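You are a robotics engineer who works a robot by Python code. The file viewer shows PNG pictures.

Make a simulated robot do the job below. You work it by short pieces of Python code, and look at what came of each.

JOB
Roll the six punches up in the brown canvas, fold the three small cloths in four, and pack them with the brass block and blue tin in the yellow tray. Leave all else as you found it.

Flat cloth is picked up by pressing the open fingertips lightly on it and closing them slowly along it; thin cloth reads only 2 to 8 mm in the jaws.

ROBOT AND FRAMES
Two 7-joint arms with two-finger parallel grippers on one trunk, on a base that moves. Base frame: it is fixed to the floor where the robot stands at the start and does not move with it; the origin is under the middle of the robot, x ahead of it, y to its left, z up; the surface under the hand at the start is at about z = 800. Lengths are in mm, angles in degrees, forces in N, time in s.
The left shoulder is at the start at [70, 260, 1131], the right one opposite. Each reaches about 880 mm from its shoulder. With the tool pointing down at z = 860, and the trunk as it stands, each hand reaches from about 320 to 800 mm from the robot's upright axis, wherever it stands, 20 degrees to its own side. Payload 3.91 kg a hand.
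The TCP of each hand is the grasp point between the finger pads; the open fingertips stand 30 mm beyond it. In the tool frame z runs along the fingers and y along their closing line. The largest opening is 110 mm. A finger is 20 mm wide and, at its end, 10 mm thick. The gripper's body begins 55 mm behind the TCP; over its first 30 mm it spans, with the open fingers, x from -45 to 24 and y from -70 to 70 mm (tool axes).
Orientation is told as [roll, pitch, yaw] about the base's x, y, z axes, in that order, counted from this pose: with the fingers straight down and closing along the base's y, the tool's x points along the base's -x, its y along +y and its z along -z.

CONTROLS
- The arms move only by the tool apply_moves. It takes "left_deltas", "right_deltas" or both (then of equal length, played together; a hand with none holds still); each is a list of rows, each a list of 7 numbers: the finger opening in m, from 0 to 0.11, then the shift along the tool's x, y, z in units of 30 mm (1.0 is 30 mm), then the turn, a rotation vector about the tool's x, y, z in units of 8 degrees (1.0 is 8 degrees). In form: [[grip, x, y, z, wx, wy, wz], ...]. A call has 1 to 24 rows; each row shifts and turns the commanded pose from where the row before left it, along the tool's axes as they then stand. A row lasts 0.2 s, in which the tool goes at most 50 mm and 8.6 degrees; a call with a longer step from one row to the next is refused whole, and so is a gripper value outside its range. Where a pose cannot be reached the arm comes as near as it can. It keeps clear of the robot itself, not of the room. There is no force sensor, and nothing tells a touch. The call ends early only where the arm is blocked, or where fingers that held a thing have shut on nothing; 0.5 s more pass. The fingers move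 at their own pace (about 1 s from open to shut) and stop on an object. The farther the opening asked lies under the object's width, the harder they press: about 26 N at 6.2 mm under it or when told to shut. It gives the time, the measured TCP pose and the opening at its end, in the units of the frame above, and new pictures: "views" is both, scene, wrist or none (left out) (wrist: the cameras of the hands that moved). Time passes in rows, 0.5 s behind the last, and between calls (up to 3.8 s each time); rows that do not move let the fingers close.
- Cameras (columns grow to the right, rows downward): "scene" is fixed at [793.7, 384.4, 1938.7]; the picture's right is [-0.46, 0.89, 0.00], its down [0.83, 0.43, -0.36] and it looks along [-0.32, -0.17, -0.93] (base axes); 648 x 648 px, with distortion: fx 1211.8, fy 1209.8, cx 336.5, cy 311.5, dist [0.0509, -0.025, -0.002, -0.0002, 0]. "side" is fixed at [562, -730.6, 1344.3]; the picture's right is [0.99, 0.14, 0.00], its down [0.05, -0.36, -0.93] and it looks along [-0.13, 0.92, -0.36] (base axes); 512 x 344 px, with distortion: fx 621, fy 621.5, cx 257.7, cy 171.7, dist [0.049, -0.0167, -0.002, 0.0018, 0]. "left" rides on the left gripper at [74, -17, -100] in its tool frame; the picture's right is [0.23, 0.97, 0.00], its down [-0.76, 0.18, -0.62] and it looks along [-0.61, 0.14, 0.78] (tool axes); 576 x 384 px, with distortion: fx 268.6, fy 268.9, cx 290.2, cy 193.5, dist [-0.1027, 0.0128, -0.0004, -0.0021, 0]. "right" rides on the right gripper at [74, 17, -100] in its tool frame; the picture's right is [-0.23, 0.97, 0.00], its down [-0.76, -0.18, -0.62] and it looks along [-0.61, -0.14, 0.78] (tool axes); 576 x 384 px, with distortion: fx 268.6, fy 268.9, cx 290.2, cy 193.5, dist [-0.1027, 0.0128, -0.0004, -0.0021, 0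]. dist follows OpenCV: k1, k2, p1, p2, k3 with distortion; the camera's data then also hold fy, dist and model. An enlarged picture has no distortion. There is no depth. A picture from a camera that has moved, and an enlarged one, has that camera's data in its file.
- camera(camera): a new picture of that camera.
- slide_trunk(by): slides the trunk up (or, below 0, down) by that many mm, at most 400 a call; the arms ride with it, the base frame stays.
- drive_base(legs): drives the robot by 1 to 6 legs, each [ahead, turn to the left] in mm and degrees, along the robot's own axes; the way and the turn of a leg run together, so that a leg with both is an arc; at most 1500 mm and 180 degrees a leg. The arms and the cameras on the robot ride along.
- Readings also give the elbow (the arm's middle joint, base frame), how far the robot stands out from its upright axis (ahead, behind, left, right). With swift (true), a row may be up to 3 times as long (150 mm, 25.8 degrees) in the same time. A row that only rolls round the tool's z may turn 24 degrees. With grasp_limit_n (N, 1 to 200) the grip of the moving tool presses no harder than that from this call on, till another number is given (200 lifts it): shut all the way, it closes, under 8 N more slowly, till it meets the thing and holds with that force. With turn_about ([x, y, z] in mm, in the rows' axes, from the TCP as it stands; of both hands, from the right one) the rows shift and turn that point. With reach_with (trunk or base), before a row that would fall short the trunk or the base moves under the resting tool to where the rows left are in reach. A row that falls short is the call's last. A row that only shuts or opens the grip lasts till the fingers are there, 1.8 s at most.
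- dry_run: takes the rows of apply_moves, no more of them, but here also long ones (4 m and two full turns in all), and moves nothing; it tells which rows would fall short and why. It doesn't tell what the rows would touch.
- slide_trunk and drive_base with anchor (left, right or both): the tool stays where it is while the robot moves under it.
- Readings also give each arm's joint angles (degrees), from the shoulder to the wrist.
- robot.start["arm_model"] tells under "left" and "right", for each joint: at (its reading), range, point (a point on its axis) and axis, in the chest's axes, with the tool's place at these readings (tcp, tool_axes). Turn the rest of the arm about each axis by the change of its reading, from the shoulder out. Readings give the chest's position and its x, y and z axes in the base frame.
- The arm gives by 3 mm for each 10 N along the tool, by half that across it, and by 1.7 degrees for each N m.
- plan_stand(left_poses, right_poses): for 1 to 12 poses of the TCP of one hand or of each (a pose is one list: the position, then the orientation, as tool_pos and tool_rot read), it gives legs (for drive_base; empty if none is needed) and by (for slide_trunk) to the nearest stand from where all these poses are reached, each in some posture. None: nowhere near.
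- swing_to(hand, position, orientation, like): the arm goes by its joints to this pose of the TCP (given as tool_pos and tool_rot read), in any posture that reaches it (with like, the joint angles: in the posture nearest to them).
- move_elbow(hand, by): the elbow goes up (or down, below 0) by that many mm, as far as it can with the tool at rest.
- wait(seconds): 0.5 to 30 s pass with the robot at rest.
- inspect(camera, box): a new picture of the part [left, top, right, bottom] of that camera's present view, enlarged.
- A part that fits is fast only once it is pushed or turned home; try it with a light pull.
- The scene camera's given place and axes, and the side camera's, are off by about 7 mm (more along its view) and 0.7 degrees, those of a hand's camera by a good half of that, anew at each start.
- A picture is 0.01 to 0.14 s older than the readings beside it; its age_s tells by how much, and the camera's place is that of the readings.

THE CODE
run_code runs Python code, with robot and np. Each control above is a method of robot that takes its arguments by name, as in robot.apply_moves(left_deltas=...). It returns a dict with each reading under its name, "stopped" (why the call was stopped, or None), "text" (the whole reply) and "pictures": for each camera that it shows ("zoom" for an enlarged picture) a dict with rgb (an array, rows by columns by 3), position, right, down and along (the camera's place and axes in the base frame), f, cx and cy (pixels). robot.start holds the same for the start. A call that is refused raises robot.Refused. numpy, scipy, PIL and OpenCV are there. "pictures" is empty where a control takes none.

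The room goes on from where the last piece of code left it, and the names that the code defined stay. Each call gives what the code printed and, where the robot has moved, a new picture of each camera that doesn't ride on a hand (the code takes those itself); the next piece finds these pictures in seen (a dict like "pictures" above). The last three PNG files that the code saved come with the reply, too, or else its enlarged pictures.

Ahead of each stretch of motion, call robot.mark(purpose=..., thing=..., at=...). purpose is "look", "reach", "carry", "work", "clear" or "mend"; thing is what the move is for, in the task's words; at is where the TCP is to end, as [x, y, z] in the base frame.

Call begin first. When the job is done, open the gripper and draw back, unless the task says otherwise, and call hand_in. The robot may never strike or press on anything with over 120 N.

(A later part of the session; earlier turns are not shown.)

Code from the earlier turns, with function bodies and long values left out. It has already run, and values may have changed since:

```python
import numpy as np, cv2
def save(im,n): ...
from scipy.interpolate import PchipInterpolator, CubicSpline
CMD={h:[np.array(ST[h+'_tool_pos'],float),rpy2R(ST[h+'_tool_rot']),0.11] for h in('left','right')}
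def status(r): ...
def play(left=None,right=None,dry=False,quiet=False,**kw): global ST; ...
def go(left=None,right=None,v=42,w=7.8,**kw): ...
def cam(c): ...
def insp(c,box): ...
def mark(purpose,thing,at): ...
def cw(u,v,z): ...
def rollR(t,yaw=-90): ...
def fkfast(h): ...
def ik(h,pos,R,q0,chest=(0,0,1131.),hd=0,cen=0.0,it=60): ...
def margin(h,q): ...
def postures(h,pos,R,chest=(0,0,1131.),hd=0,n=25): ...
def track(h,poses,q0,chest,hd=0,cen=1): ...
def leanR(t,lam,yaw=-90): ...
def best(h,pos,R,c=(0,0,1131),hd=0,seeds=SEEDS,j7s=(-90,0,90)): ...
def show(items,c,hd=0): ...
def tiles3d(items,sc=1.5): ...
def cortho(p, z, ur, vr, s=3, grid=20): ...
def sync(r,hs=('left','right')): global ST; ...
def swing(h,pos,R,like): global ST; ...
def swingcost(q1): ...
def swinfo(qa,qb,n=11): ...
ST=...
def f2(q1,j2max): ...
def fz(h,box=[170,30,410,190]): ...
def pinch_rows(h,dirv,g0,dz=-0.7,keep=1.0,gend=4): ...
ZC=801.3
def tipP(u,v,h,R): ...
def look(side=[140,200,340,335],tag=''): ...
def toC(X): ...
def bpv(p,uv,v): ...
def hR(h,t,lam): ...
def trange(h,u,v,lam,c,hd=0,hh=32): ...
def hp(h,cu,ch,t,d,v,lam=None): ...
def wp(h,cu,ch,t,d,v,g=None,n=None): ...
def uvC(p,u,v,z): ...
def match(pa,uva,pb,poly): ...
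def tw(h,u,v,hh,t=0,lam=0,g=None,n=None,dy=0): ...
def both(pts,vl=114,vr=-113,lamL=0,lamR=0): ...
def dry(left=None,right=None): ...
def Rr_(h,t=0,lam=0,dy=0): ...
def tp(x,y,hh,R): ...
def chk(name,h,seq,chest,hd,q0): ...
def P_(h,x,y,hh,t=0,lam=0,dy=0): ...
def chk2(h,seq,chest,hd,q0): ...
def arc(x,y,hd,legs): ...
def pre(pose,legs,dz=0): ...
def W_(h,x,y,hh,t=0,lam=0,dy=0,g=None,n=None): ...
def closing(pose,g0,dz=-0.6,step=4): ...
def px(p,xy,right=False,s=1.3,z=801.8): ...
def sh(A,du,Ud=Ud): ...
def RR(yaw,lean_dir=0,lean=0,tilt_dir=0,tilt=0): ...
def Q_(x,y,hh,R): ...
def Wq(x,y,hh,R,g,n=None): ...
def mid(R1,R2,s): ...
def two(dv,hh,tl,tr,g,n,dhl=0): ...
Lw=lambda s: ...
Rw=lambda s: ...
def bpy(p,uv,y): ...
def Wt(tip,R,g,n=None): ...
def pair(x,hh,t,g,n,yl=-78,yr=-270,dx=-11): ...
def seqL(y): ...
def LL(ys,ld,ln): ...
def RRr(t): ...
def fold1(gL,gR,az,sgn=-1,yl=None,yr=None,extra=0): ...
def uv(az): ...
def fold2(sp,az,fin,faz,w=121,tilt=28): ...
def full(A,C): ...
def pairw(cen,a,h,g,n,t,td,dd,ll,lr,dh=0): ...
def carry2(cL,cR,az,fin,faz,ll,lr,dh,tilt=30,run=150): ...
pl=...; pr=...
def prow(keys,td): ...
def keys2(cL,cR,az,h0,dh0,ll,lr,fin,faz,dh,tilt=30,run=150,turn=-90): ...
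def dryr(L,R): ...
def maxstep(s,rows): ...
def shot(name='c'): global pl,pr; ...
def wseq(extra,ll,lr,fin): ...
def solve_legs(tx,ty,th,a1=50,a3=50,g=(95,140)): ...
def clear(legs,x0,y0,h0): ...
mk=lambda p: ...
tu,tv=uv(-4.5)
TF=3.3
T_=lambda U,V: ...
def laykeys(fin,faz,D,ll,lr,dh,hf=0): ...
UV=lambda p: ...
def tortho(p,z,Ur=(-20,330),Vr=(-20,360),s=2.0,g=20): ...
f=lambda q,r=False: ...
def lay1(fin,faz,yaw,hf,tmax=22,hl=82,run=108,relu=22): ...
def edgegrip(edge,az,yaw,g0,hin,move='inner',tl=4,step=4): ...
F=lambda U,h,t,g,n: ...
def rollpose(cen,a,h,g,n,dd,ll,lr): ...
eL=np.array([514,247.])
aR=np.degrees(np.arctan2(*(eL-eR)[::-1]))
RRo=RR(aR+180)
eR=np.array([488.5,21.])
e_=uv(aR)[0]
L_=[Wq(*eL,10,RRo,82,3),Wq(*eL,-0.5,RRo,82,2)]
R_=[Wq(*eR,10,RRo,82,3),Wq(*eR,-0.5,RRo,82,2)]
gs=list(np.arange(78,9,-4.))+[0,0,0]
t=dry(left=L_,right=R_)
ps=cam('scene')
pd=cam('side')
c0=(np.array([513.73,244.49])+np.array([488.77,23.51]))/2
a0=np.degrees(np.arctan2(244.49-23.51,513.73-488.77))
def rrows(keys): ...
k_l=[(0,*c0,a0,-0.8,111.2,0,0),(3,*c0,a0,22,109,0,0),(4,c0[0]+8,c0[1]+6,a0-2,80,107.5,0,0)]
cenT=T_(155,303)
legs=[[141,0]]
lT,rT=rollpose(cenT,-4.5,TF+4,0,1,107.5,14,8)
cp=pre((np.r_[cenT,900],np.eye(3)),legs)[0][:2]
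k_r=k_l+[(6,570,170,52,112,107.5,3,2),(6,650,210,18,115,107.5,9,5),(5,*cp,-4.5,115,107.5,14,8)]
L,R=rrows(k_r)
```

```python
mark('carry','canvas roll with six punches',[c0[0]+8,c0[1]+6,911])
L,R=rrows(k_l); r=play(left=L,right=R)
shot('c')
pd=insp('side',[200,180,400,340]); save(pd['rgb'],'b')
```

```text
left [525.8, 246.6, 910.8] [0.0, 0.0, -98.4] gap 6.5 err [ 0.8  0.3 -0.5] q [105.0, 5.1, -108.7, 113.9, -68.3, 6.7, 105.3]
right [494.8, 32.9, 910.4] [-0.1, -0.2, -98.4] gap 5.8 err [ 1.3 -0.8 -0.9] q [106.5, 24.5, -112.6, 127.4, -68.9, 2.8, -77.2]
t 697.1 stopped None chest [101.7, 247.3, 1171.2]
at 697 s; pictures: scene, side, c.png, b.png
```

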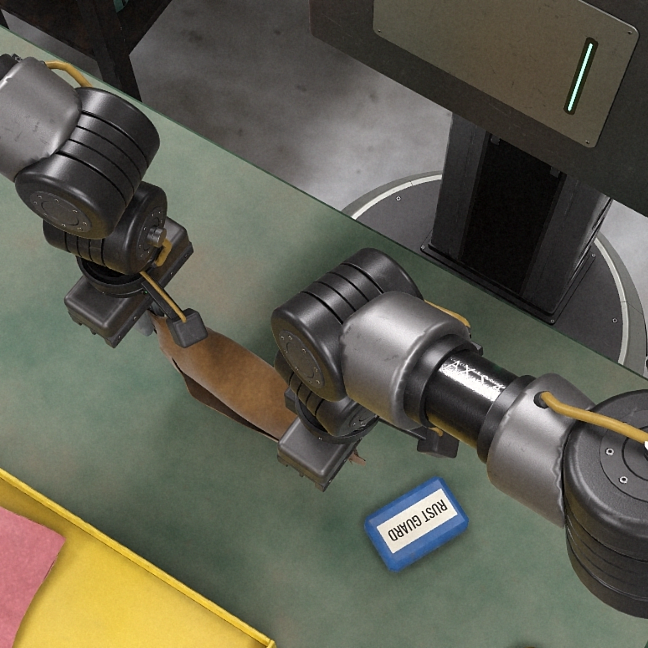

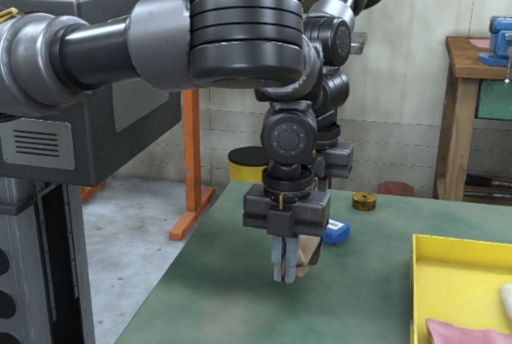

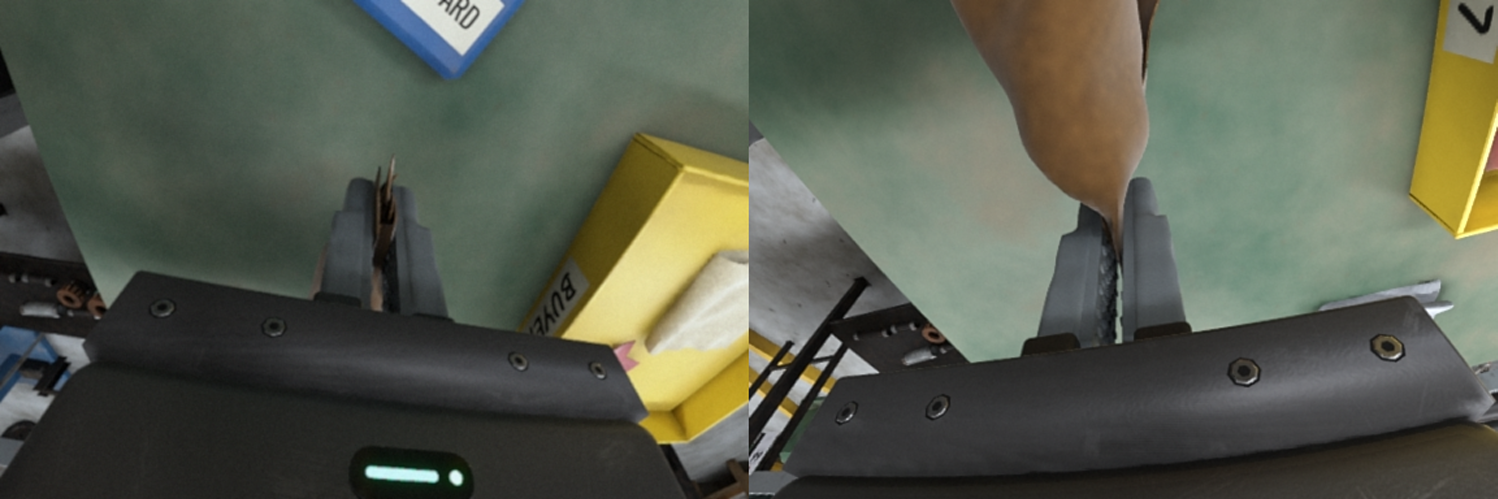

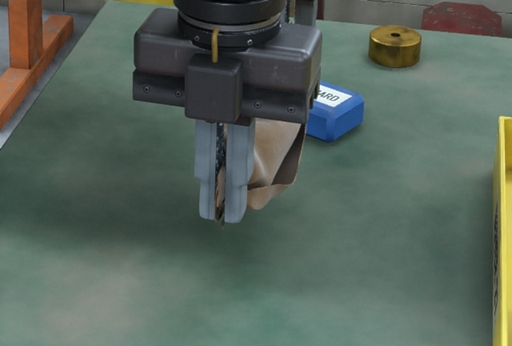

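```python
p1=insp('scene',[130,280,330,480]); save(p1['rgb'],'a')
p2=insp('side',[260,215,360,300]); save(p2['rgb'],'b')
p3=insp('right',[120,0,400,220]); save(p3['rgb'],'c')
```

```text
at 697 s; pictures: a.png, b.png, c.png
```

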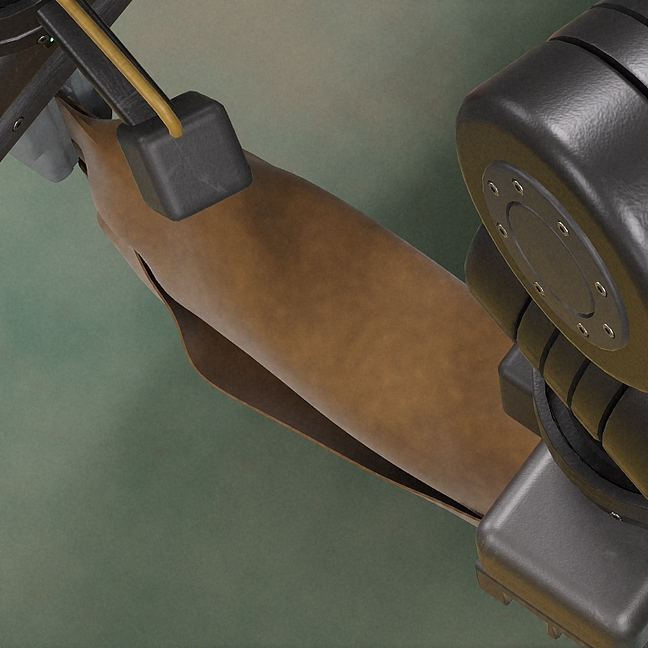

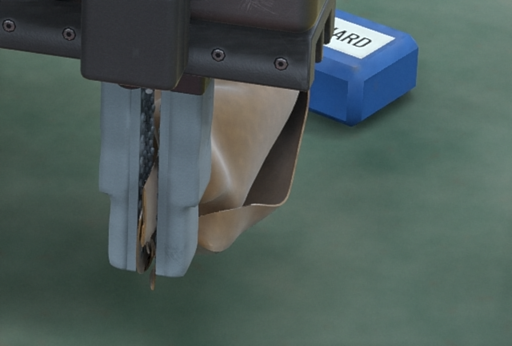

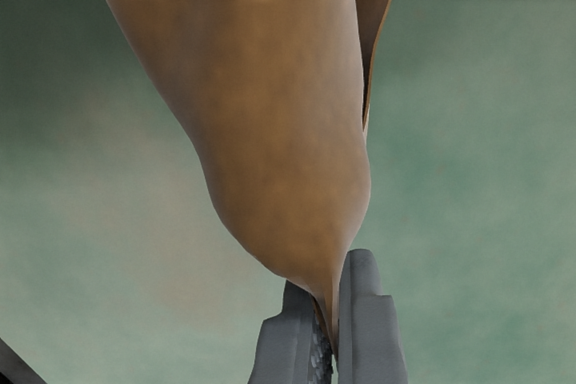

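```python
k_r=[(0,c0[0]+8,c0[1]+6,a0-2,80,107.5,0,0),(6,565,168,54,108,107.5,3,2),(6,650,210,18,112,107.5,9,5),(6,*cp,-4.5,110,107.5,14,8)]
L,R=rrows(k_r); print(len(L),maxstep(CMD['left'],L),maxstep(CMD['right'],R)); t=dryr(L,R); print(t)
assert 'every row' in t
mark('carry','canvas roll with six punches',[*cenT,911])
r=play(left=L,right=R)
shot('c')
pd=insp('side',[250,150,512,330]); save(pd['rgb'],'b')
```

```text
18 (np.float64(22.467300076339185), np.float64(6.6213969750824555)) (np.float64(19.97348814909303), np.float64(6.5539536762697574))
left hand would fall short: row 18 (row 18: the arm would meet the other arm; short by 4.0 mm and 1.0 degrees; another posture of the arm reaches the last pose; with reach_with the robot looks for a place from which the rows are in reach)
Traceback (most recent call last):
  File "code277", line 3, in <module>
    assert 'every row' in t
           ^^^^^^^^^^^^^^^^
AssertionError
at 697 s; pictures: scene, side
```

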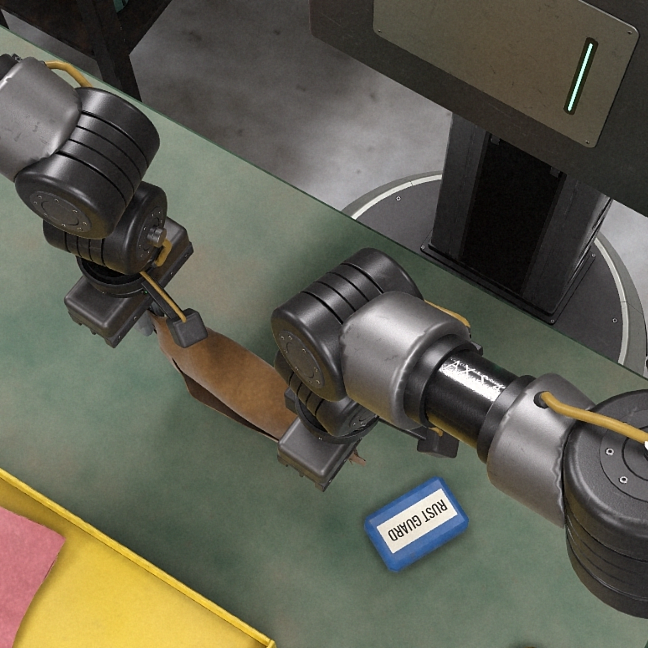

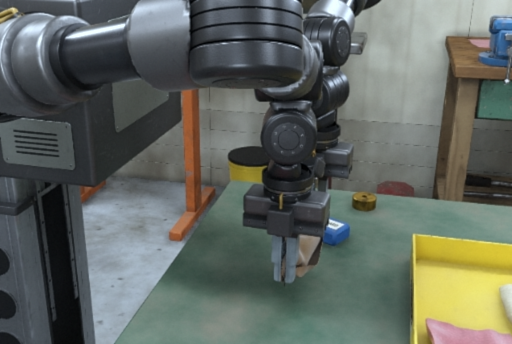

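```python
for ll,lr in [(14,12),(12,12),(10,12),(10,16),(8,14),(14,18),(12,16),(6,12)]:
    k_r=[(0,c0[0]+8,c0[1]+6,a0-2,80,107.5,0,0),(6,565,168,54,108,107.5,ll*.2,lr*.3),(6,650,210,18,112,107.5,ll*.6,lr*.7),(5,*cp,-4.5,110,107.5,ll,lr)]
    k2=k_r+[(3,cp[0]+12,cp[1]+10,-4.5,50,107.5,ll,lr),(3,cp[0]+12,cp[1]+10,-4.5,4,110,ll,lr)]
    L,R=rrows(k2); print(ll,lr,dryr(L,R)[:200])
```

```text
14 12 left hand would fall short: row 19 (row 19: the arm would meet the other arm; short by 16.0 mm and 0.0 degrees; another posture of the arm reaches the last pose; with reach_with the robot looks for a 
12 12 left hand would fall short: row 18 (row 18: the arm would meet the other arm; short by 8.0 mm and 0.0 degrees; another posture of the arm reaches the last pose; with reach_with the robot looks for a p
10 12 left hand would fall short: row 23 (row 23: joint 3 at its end (1 is at the shoulder); short by 14.0 mm and 0.0 degrees; another posture of the arm reaches the last pose; with reach_with the robot loo
10 16 left hand would fall short: row 23 (row 23: joint 3 at its end (1 is at the shoulder); short by 14.0 mm and 0.0 degrees; another posture of the arm reaches the last pose; with reach_with the robot loo
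8 14 left hand would fall short: row 19, 21, 23 (row 19: joint 3 at its end (1 is at the shoulder); short by 9.0 mm and 0.0 degrees; another posture of the arm reaches the last pose; with reach_with the ro
14 18 every row is in reach
12 16 left hand would fall short: row 20 (row 20: the arm would meet the other arm; short by 20.0 mm and 0.0 degrees; another posture of the arm reaches the last pose; with reach_with the robot looks for a 
6 12 left hand would fall short: row 17, 18, 19, 21, 23 (row 17: joint 3 at its end (1 is at the shoulder); short by 6.0 mm and 1.0 degrees; another posture of the arm reaches the last pose; with reach_wit
at 697 s; pictures: scene, side
```

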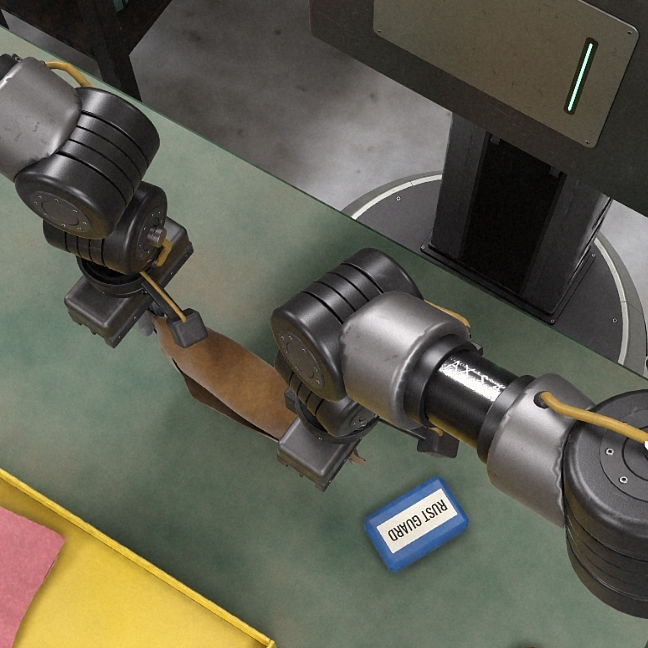

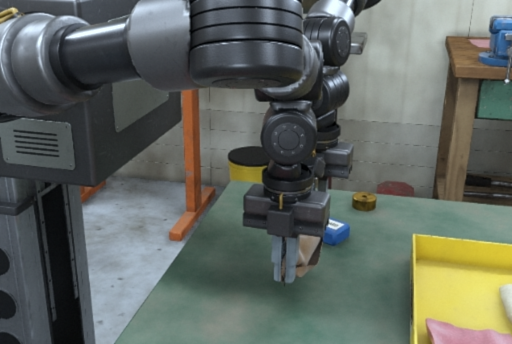

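```python
def rrows2(keys):
    """keys: (n,cx,cy,a,h,dd,ll,lr,tl,tr,g,dv)"""
    K=np.array(keys,float); T=np.cumsum(K[:,0]); V=PchipInterpolator(T,K[:,1:])(np.arange(1,T[-1]+1))
    L=[];R=[]
    for cx,cy,a,h,dd,ll,lr,tl,tr,g in V:
        e=uv(a)[0]; c=np.array([cx,cy]); g=max(g,0)
        L.append(list(Wq(*(c+e*dd),h,RR(a+180,a+180,ll,a+90,tl),g))); R.append(list(Wq(*(c-e*dd),h,RR(a+180,a+180,lr,a-90,tr),g)))
    return L,R
def mk(ll,lr,tl,tr,c=None):
    c=cp if c is None else c
    return [(0,c0[0]+8,c0[1]+6,a0-2,80,107.5,0,0,0,0,0),(6,565,168,54,108,107.5,ll*.2,lr*.3,tl*.2,tr*.2,0),(6,650,210,18,112,107.5,ll*.6,lr*.7,tl*.7,tr*.7,0),(5,*c,-4.5,110,107.5,ll,lr,tl,tr,0)]
for ll,lr,tl,tr in [(14,14,0,10),(14,18,0,10),(16,18,4,10),(14,16,4,12),(16,20,0,12),(18,20,4,12),(14,12,5,15)]:
    res=[]
    for dx,dy in [(0,0),(14,10),(14,-10),(-10,12)]:
        k2=mk(ll,lr,tl,tr)+[(3,cp[0]+dx,cp[1]+dy,-4.5,50,107.5,ll,lr,tl,tr,0),(3,cp[0]+dx,cp[1]+dy,-4.5,4,110,ll,lr,tl,tr,0)]
        L,R=rrows2(k2); t=dryr(L,R); res.append('ok' if 'every row' in t else t[:100])
    print(ll,lr,tl,tr,res)
```

```text
14 14 0 10 ['ok', 'ok', 'ok', 'ok']
14 18 0 10 ['ok', 'ok', 'ok', 'ok']
16 18 4 10 ['ok', 'ok', 'ok', 'ok']
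14 16 4 12 ['ok', 'ok', 'ok', 'ok']
16 20 0 12 ['ok', 'ok', 'ok', 'ok']
18 20 4 12 ['ok', 'ok', 'ok', 'ok']
14 12 5 15 ['ok', 'ok', 'ok', 'ok']
at 697 s; pictures: scene, side
```

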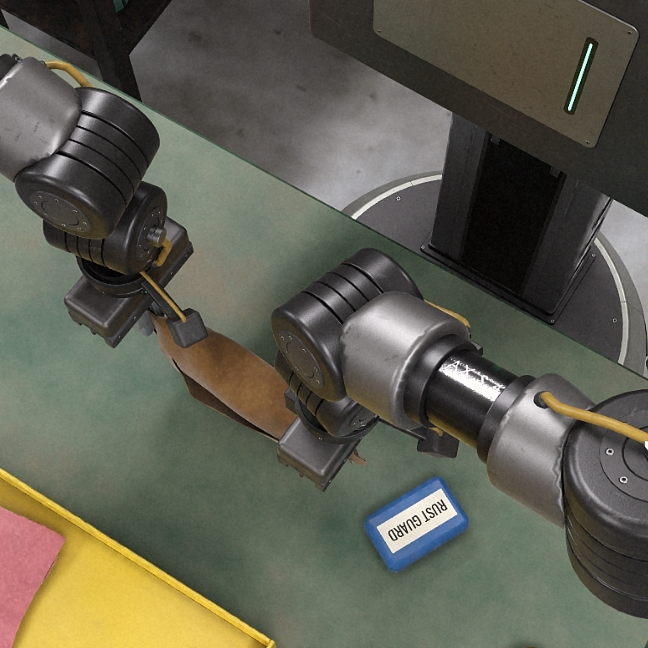

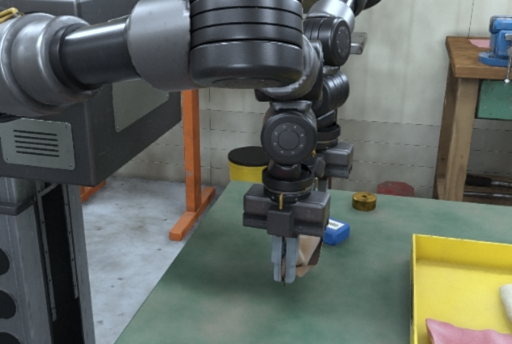

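```python
LL,LR,TL,TR=14,14,0,10
L,R=rrows2(mk(LL,LR,TL,TR)); print(len(L),maxstep(CMD['left'],L),maxstep(CMD['right'],R)); t=dryr(L,R); print(t)
assert 'every row' in t
mark('carry','canvas roll with six punches',[*cenT,911])
r=play(left=L,right=R)
shot('c')
pd=insp('side',[250,150,512,330]); save(pd['rgb'],'b')
```

```text
17 (np.float64(22.023268798435183), np.float64(6.4496387161691136)) (np.float64(19.11465447083124), np.float64(6.592182368007884))
every row is in reach
left [809.2, 222.4, 939.7] [0.2, 14.3, 175.8] gap 6.1 err [-0.1  0.7 -0.7] q [102.5, -9.5, -127.0, 44.3, -61.5, 23.8, -27.8]
right [595.1, 233.2, 939.8] [-10.5, 14.0, 172.8] gap 5.1 err [ 0.5 -0.4 -0.2] q [103.4, 0.9, -102.8, 102.8, -67.7, -5.7, 12.0]
t 702.0 stopped None chest [101.6, 247.3, 1170.5]
at 702 s; pictures: scene, side, c.png, b.png
```

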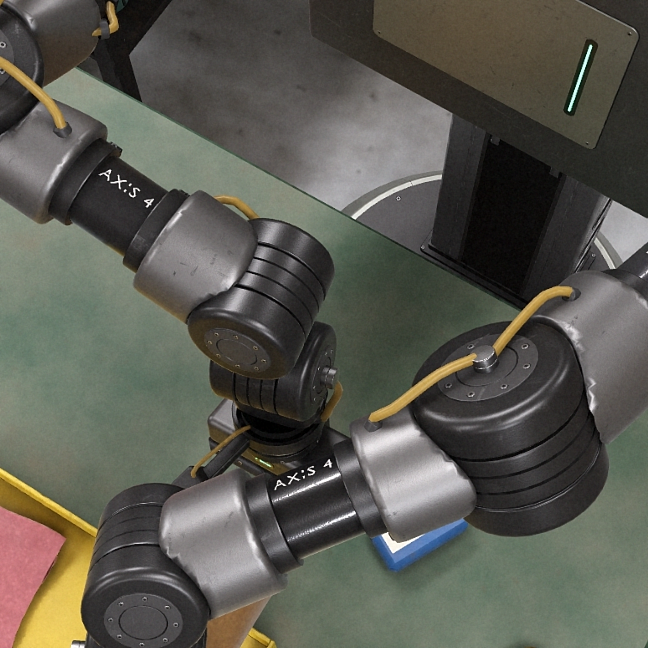

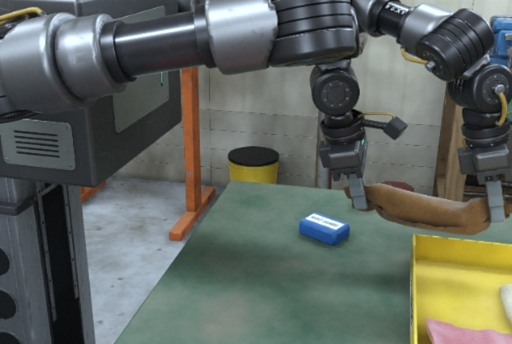

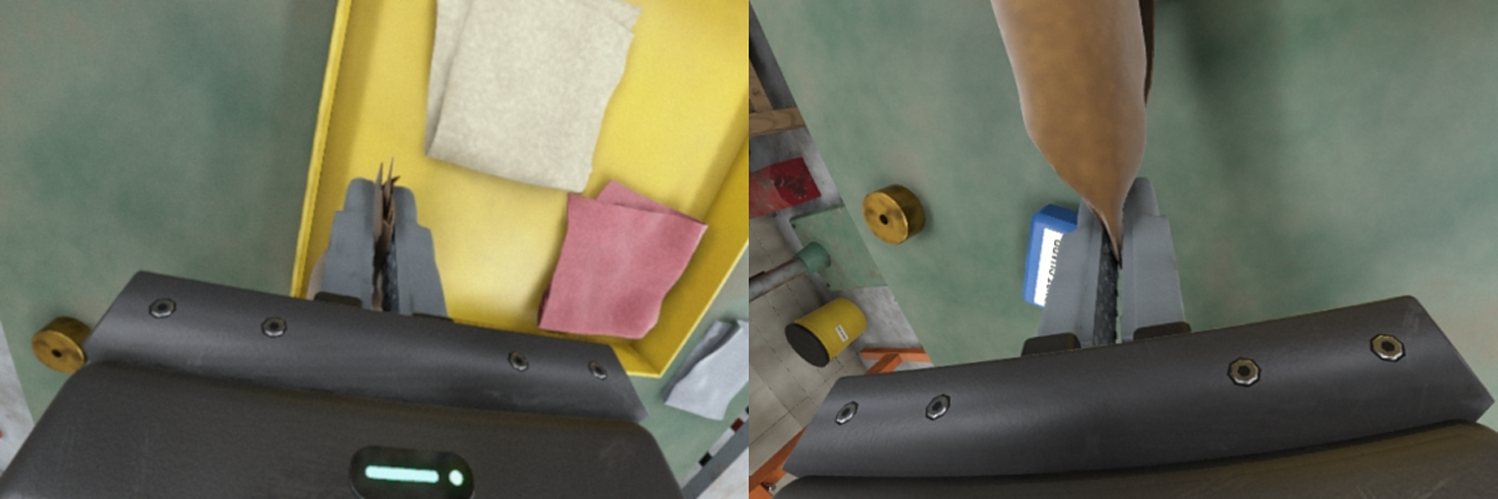

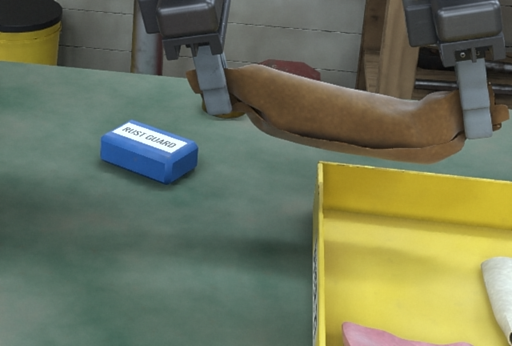

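```python
p2=insp('side',[335,170,512,250]); save(p2['rgb'],'a')
mark('carry','canvas roll with six punches',[*cenT,911])
r=robot.drive_base(legs=[[140,0]]); sync(r); print(r['text'])
shot('c')
pd=insp('side',[380,150,512,340]); save(pd['rgb'],'b')
print(UV(np.array(r['left_tool_pos'][:2])),UV(np.array(r['right_tool_pos'][:2])))
```

```text
time: 711.7
left_tool_pos: [950.8, 207.9, 938.7]
left_tool_rot: [0.2, 14.2, 175.8]
left_finger_gap: 6.1
left_joint angles: [102.5, -9.4, -126.9, 44.4, -61.5, 23.8, -27.8]
left_elbow: [692.0, 360.0, 1232.0]
right_tool_pos: [736.7, 218.5, 939.1]
right_tool_rot: [-10.5, 13.9, 172.8]
right_finger_gap: 5.1
right_joint angles: [103.4, 0.9, -102.8, 102.8, -67.7, -5.7, 12.0]
right_elbow: [654.0, -48.0, 1251.0]
trunk travel left (down, up): [-680.0, 260.0]
robot x, y, heading: [242.9, 232.7, -5.8]
stands out: [780.0, 280.0, 330.0, 320.0]
chest position: [243.5, 232.5, 1170.4]
chest axes: [[0.9945, -0.1044, -0.0022], [0.1044, 0.9945, 0.0], [0.0022, -0.0002, 1.0]]
[256. 304.] [ 42. 298.]
at 712 s; pictures: scene, side, a.png, c.png, b.png
```

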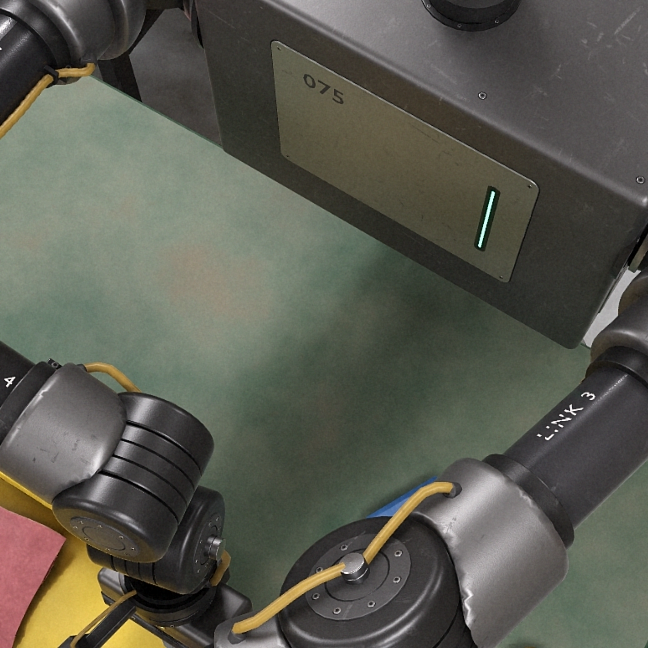

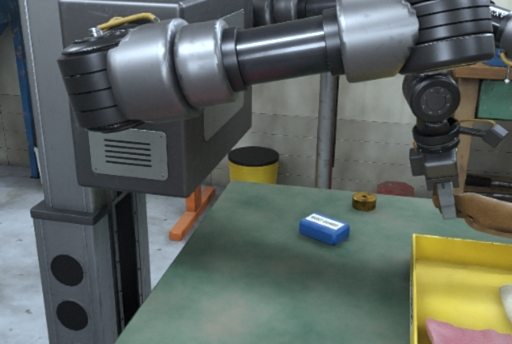

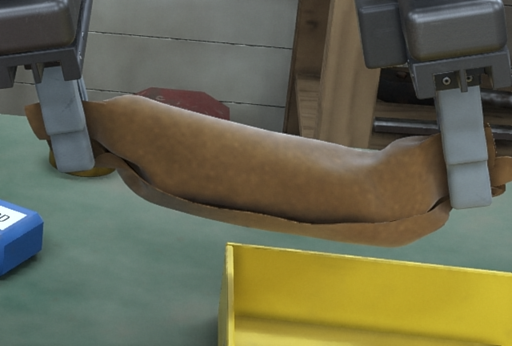

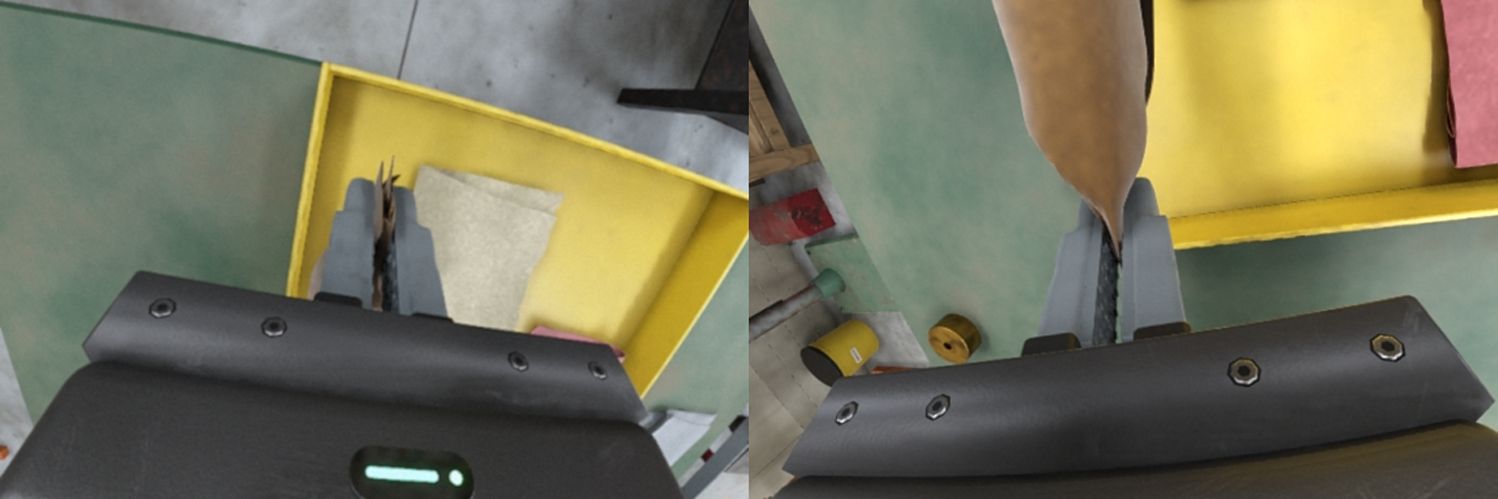

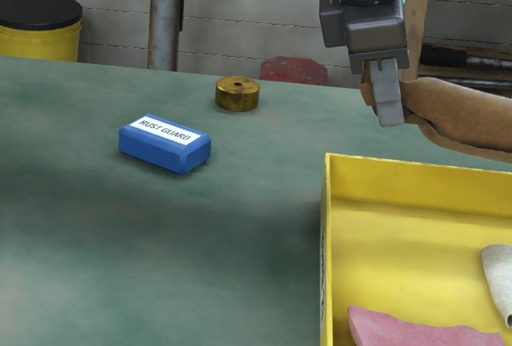

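```python
for xy in [(327,63),(290,290),(748,192)]: print('rim L',xy,UV(px(pl,xy,False,z=851)))
for xy in [(1180,247),(1490,217)]: print('rim R',xy,UV(px(pr,xy,True,z=851)))
for z in (905,915,925):
    print(z,[UV(px(pr,xy,True,z=z)) for xy in [(995,2),(1028,125),(1152,2),(1146,120)]])
for xy in [(425,165),(563,192),(415,200),(530,290)]: print('white',UV(px(pl,xy,False,z=808)))
save(tortho(pl,851),'a'); save(tortho(pr,851),'b')
```

```text
rim L (327, 63) [316. 342.]
rim L (290, 290) [171. 342.]
rim L (748, 192) [317.  25.]
rim R (1180, 247) [ -3. 294.]
rim R (1490, 217) [ -5. 127.]
905 [array([131., 335.]), array([ 84., 337.]), array([114., 277.]), array([ 76., 288.])]
915 [array([127., 330.]), array([ 84., 331.]), array([111., 276.]), array([ 76., 286.])]
925 [array([124., 324.]), array([ 84., 326.]), array([109., 275.]), array([ 77., 284.])]
white [268. 264.]
white [273. 150.]
white [241. 264.]
white [184. 141.]
at 712 s; pictures: a.png, b.png
```

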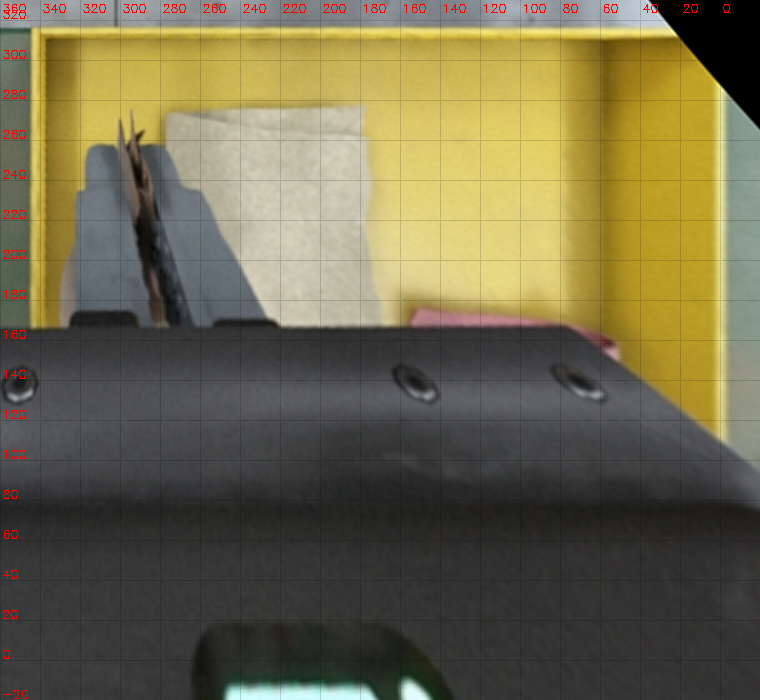

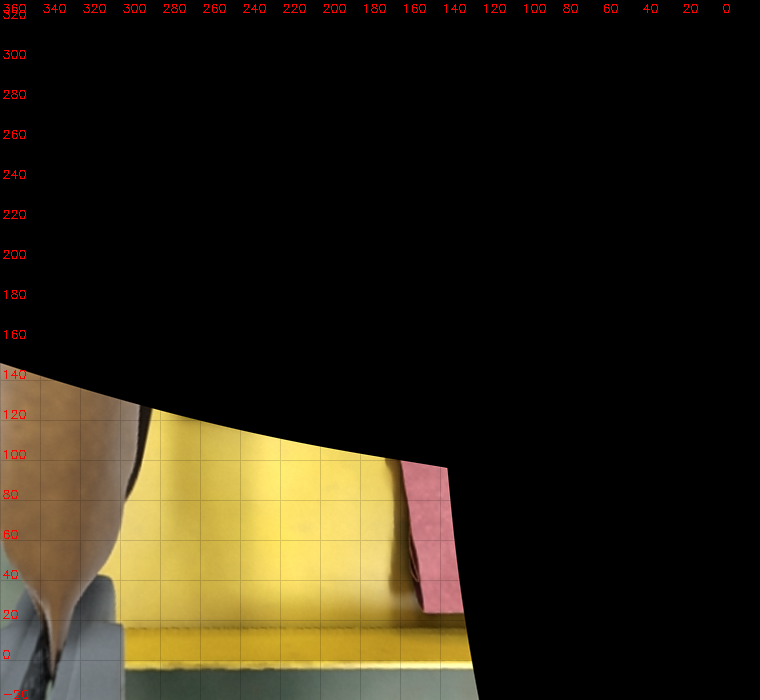

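```python
tipof=lambda h:(CMD[h][0]+CMD[h][1]@np.array([0,0,30.]))
tl_,tr_=tipof('left'),tipof('right'); cc=(tl_+tr_)[:2]/2; print(UV(tl_[:2]),UV(tr_[:2]),tl_[2]-ZC,tr_[2]-ZC)
an=np.degrees(np.arctan2(*(tl_-tr_)[1::-1])); print(an)
cT=T_(154,302.5)
k=[(0,*cc,an,109,107.5,LL,LR,TL,TR,0),(3,*cT,-4.5,62,107.5,LL,LR,TL,TR,0),(3,*cT,-4.5,26,108,LL,LR,TL,TR,0),(3,*cT,-4.5,TF+7,109.5,LL,LR,TL,TR,0)]
L,R=rrows2(k); print(maxstep(CMD['left'],L),maxstep(CMD['right'],R)); t=dryr(L,R); print(t)
assert 'every row' in t
mark('carry','canvas roll with six punches',[*cT,ZC+TF+37])
r=play(left=L,right=R)
shot('c')
pd=insp('side',[390,190,512,300]); save(pd['rgb'],'b')
```

```text
[264. 304.] [ 49. 303.] 108.31681668893066 109.16614766905093
-4.222637066028084
(np.float64(16.27908797849873), np.float64(0.2986192358245091)) (np.float64(17.14642214965964), np.float64(0.38970025903847727))
every row is in reach
left [948.6, 207.0, 843.7] [0.2, 14.3, 175.8] gap 6.1 err [-1.9  0.8  3. ] q [91.0, -11.3, -126.9, 36.2, -58.1, 17.9, -31.3]
right [729.9, 218.0, 841.4] [-10.5, 14.3, 172.7] gap 5.1 err [-1.9 -0.3  1.1] q [92.4, -0.3, -109.3, 99.3, -62.4, -16.4, 7.8]
t 714.5 stopped None chest [241.2, 232.8, 1171.2]
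at 715 s; pictures: scene, side, c.png, b.png
```

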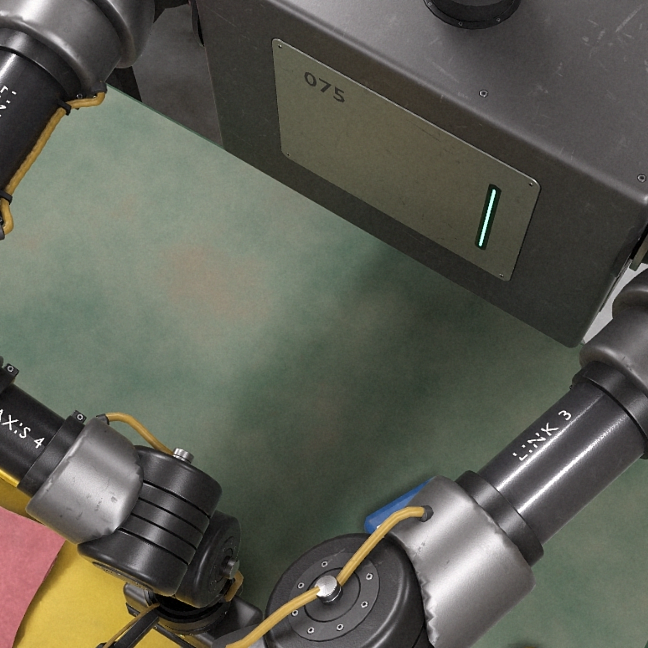

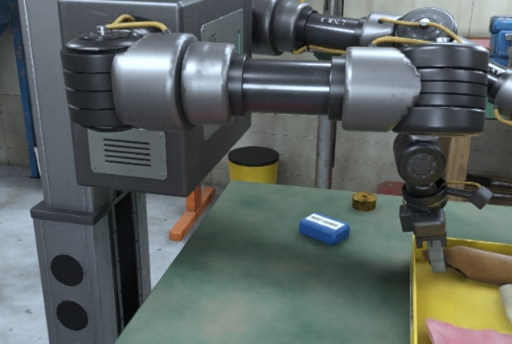

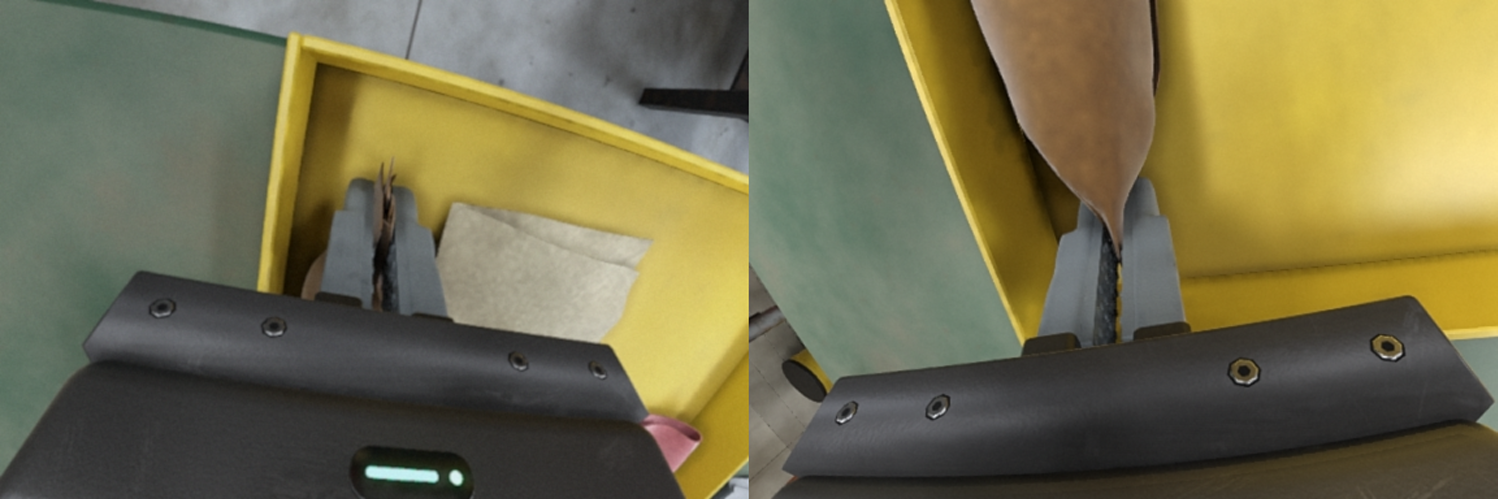

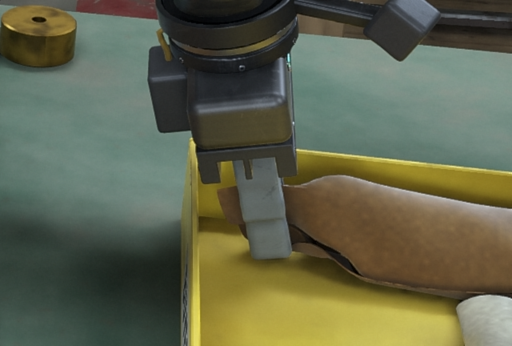

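```python
def relw(g,h,dvl,dvr,du=0,n=1):
    e=uv(-4.5)[0]
    return (Wq(*(cT+e*(109.5+du)+tv*dvl),h,RR(175.5,175.5,LL,85.5,TL),g,n),Wq(*(cT-e*(109.5)+tv*dvr),h+g*0.06,RR(175.5,175.5,LR,-94.5,TR),g,n))
W=[relw(16,TF+7,0,0,n=2),relw(30,TF+7,-3,-1,n=2),relw(44,TF+7,-8,-4,n=2)]
l=[w[0] for w in W]; r_=[w[1] for w in W]
t=dry(l,r_); print(t); assert 'every row' in t
mark('clear','canvas roll with six punches',[*cT,ZC+TF+37])
r=go(left=l,right=r_)
shot('c')
pd=insp('side',[390,190,512,300]); save(pd['rgb'],'b')
```

```text
every row is in reach
left [948.3, 198.1, 841.7] [0.0, 14.1, 175.3] gap 43.9 err [-1.6 -0.1  1. ] q [90.0, -13.7, -128.9, 32.1, -58.0, 20.5, -32.1]
right [729.8, 214.9, 843.6] [-10.4, 14.0, 172.8] gap 43.9 err [-1.7  0.6  0.7] q [92.7, 0.1, -109.1, 99.6, -62.7, -15.9, 7.8]
t 725.9 stopped None chest [241.3, 232.7, 1171.2]
at 726 s; pictures: scene, side, c.png, b.png
```

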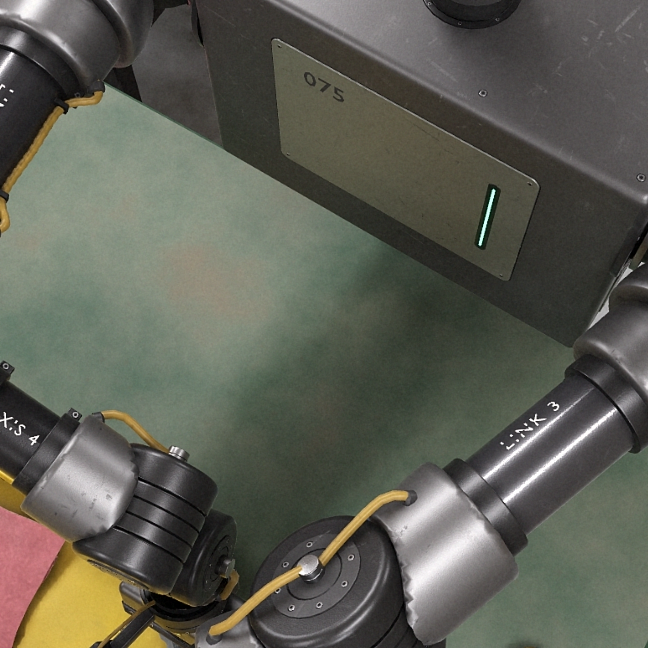

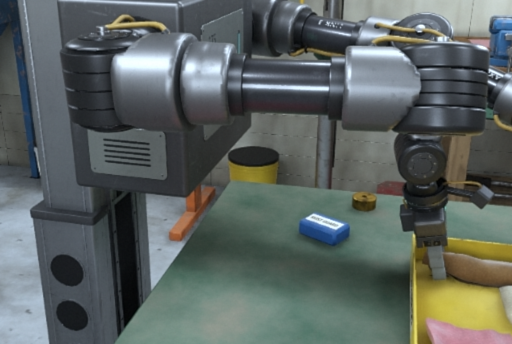

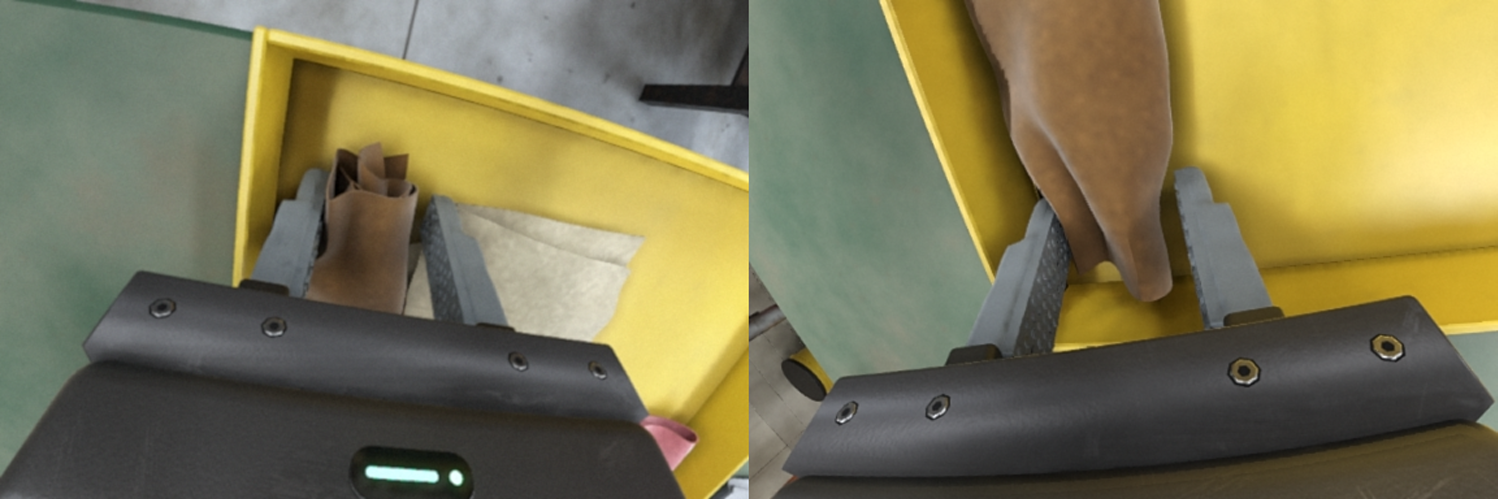

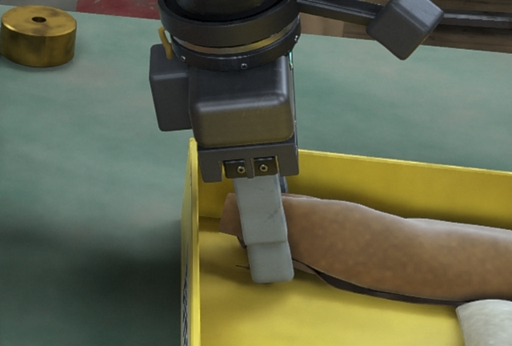

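```python
e=uv(-4.5)[0]
l=[Wq(*(cT+e*108+tv*-6),40,RR(175.5,175.5,LL),46,3),Wq(*(cT+e*100+tv*-2),120,RR(175.5,175.5,LL),56,3)]
r_=[Wq(*(cT-e*115+tv*-6),42,RR(175.5,175.5,LR,-94.5,TR),46,3),Wq(*(cT-e*128+tv*-30),125,RR(175.5,175.5,LR,-94.5,TR),46,3)]
t=dry(l,r_); print(t); assert 'every row' in t
mark('clear','canvas roll with six punches',[*cT,ZC+150])
r=go(left=l,right=r_)
shot('c')
pd=insp('side',[390,190,512,300]); save(pd['rgb'],'b')
save(np.hstack([tortho(pl,815),tortho(pr,815)]),'a')
```

```text
every row is in reach
left [939.2, 205.8, 951.6] [0.0, 14.2, 175.4] gap 56.4 err [-1.7  0.9  1.2] q [102.9, -7.8, -120.3, 46.7, -66.5, 18.9, -29.8]
right [710.2, 189.9, 955.7] [-10.4, 13.9, 172.8] gap 46.9 err [-0.8  0.   0.7] q [105.3, 5.4, -101.1, 112.2, -69.6, -5.9, 16.8]
t 727.8 stopped None chest [242.2, 232.8, 1171.1]
at 728 s; pictures: scene, side, c.png, b.png, a.png
```

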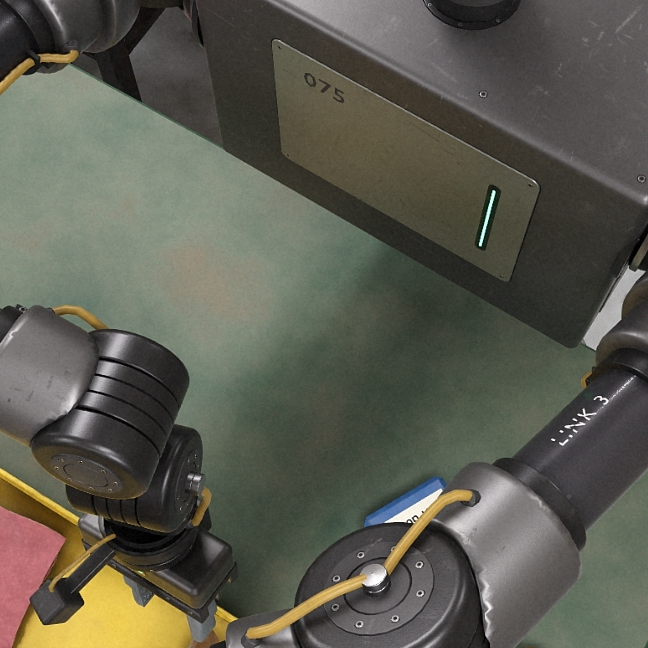

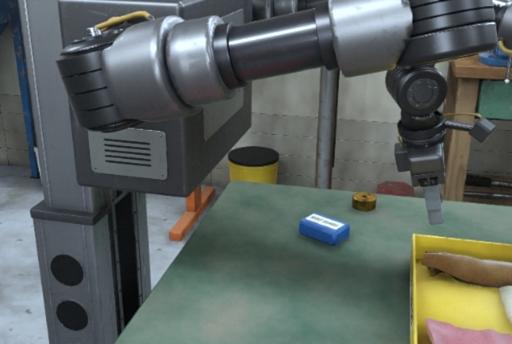

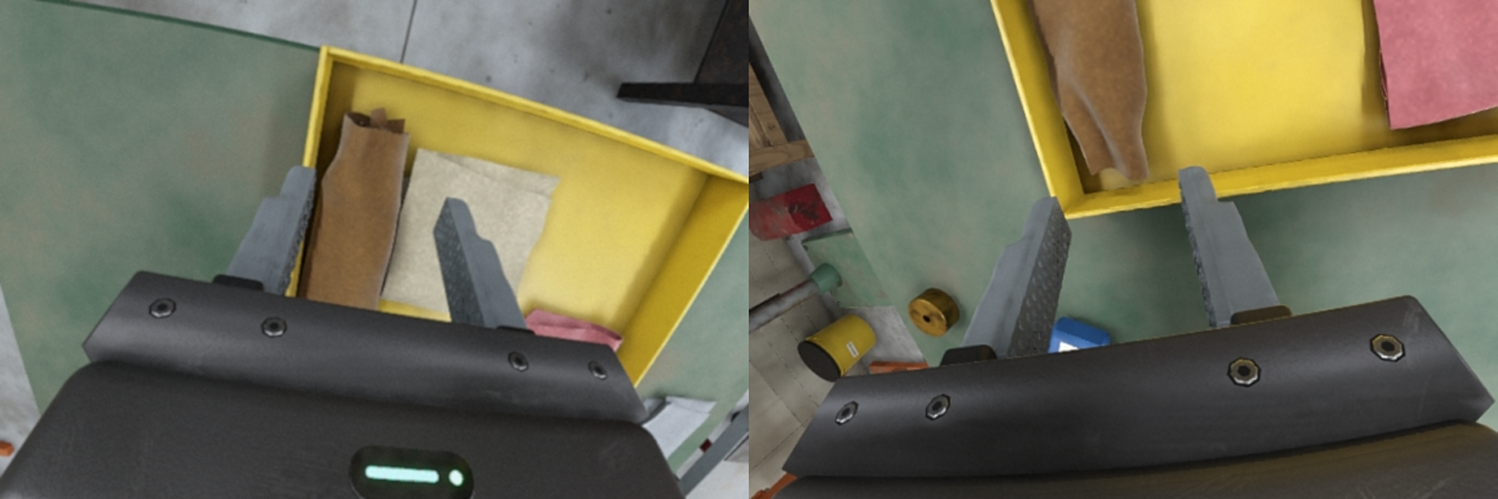

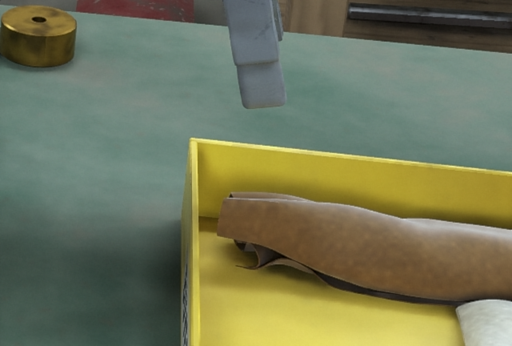

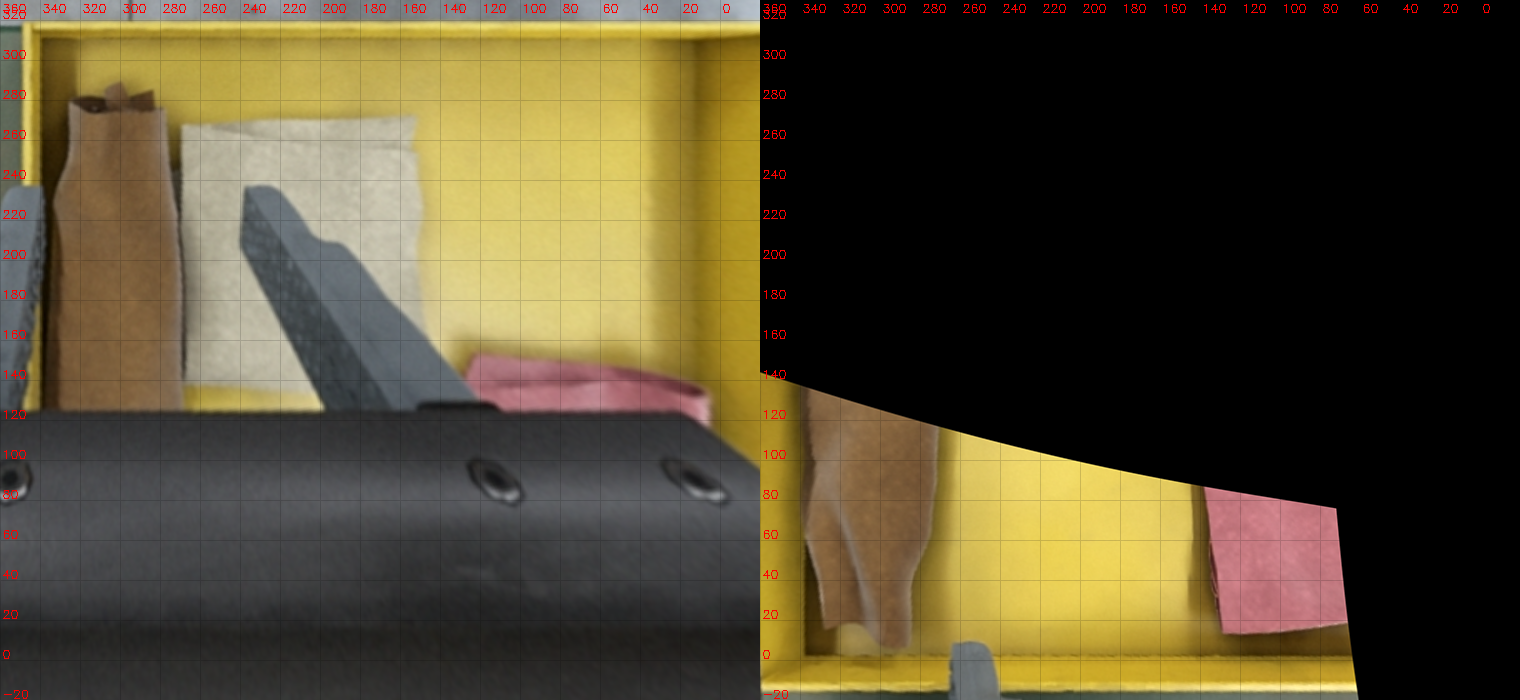

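```python
save(cv2.resize(ps['rgb'][465:585,350:480],None,fx=6,fy=6,interpolation=cv2.INTER_CUBIC),'a')
pz=insp('side',[290,180,390,250]); save(pz['rgb'],'b')
pz2=insp('right',[110,200,290,320]); save(pz2['rgb'],'c')
print(pz['rgb'].shape,pz2['rgb'].shape)
```

```text
(346, 512, 3) (384, 576, 3)
at 728 s; pictures: a.png, b.png, c.png
```

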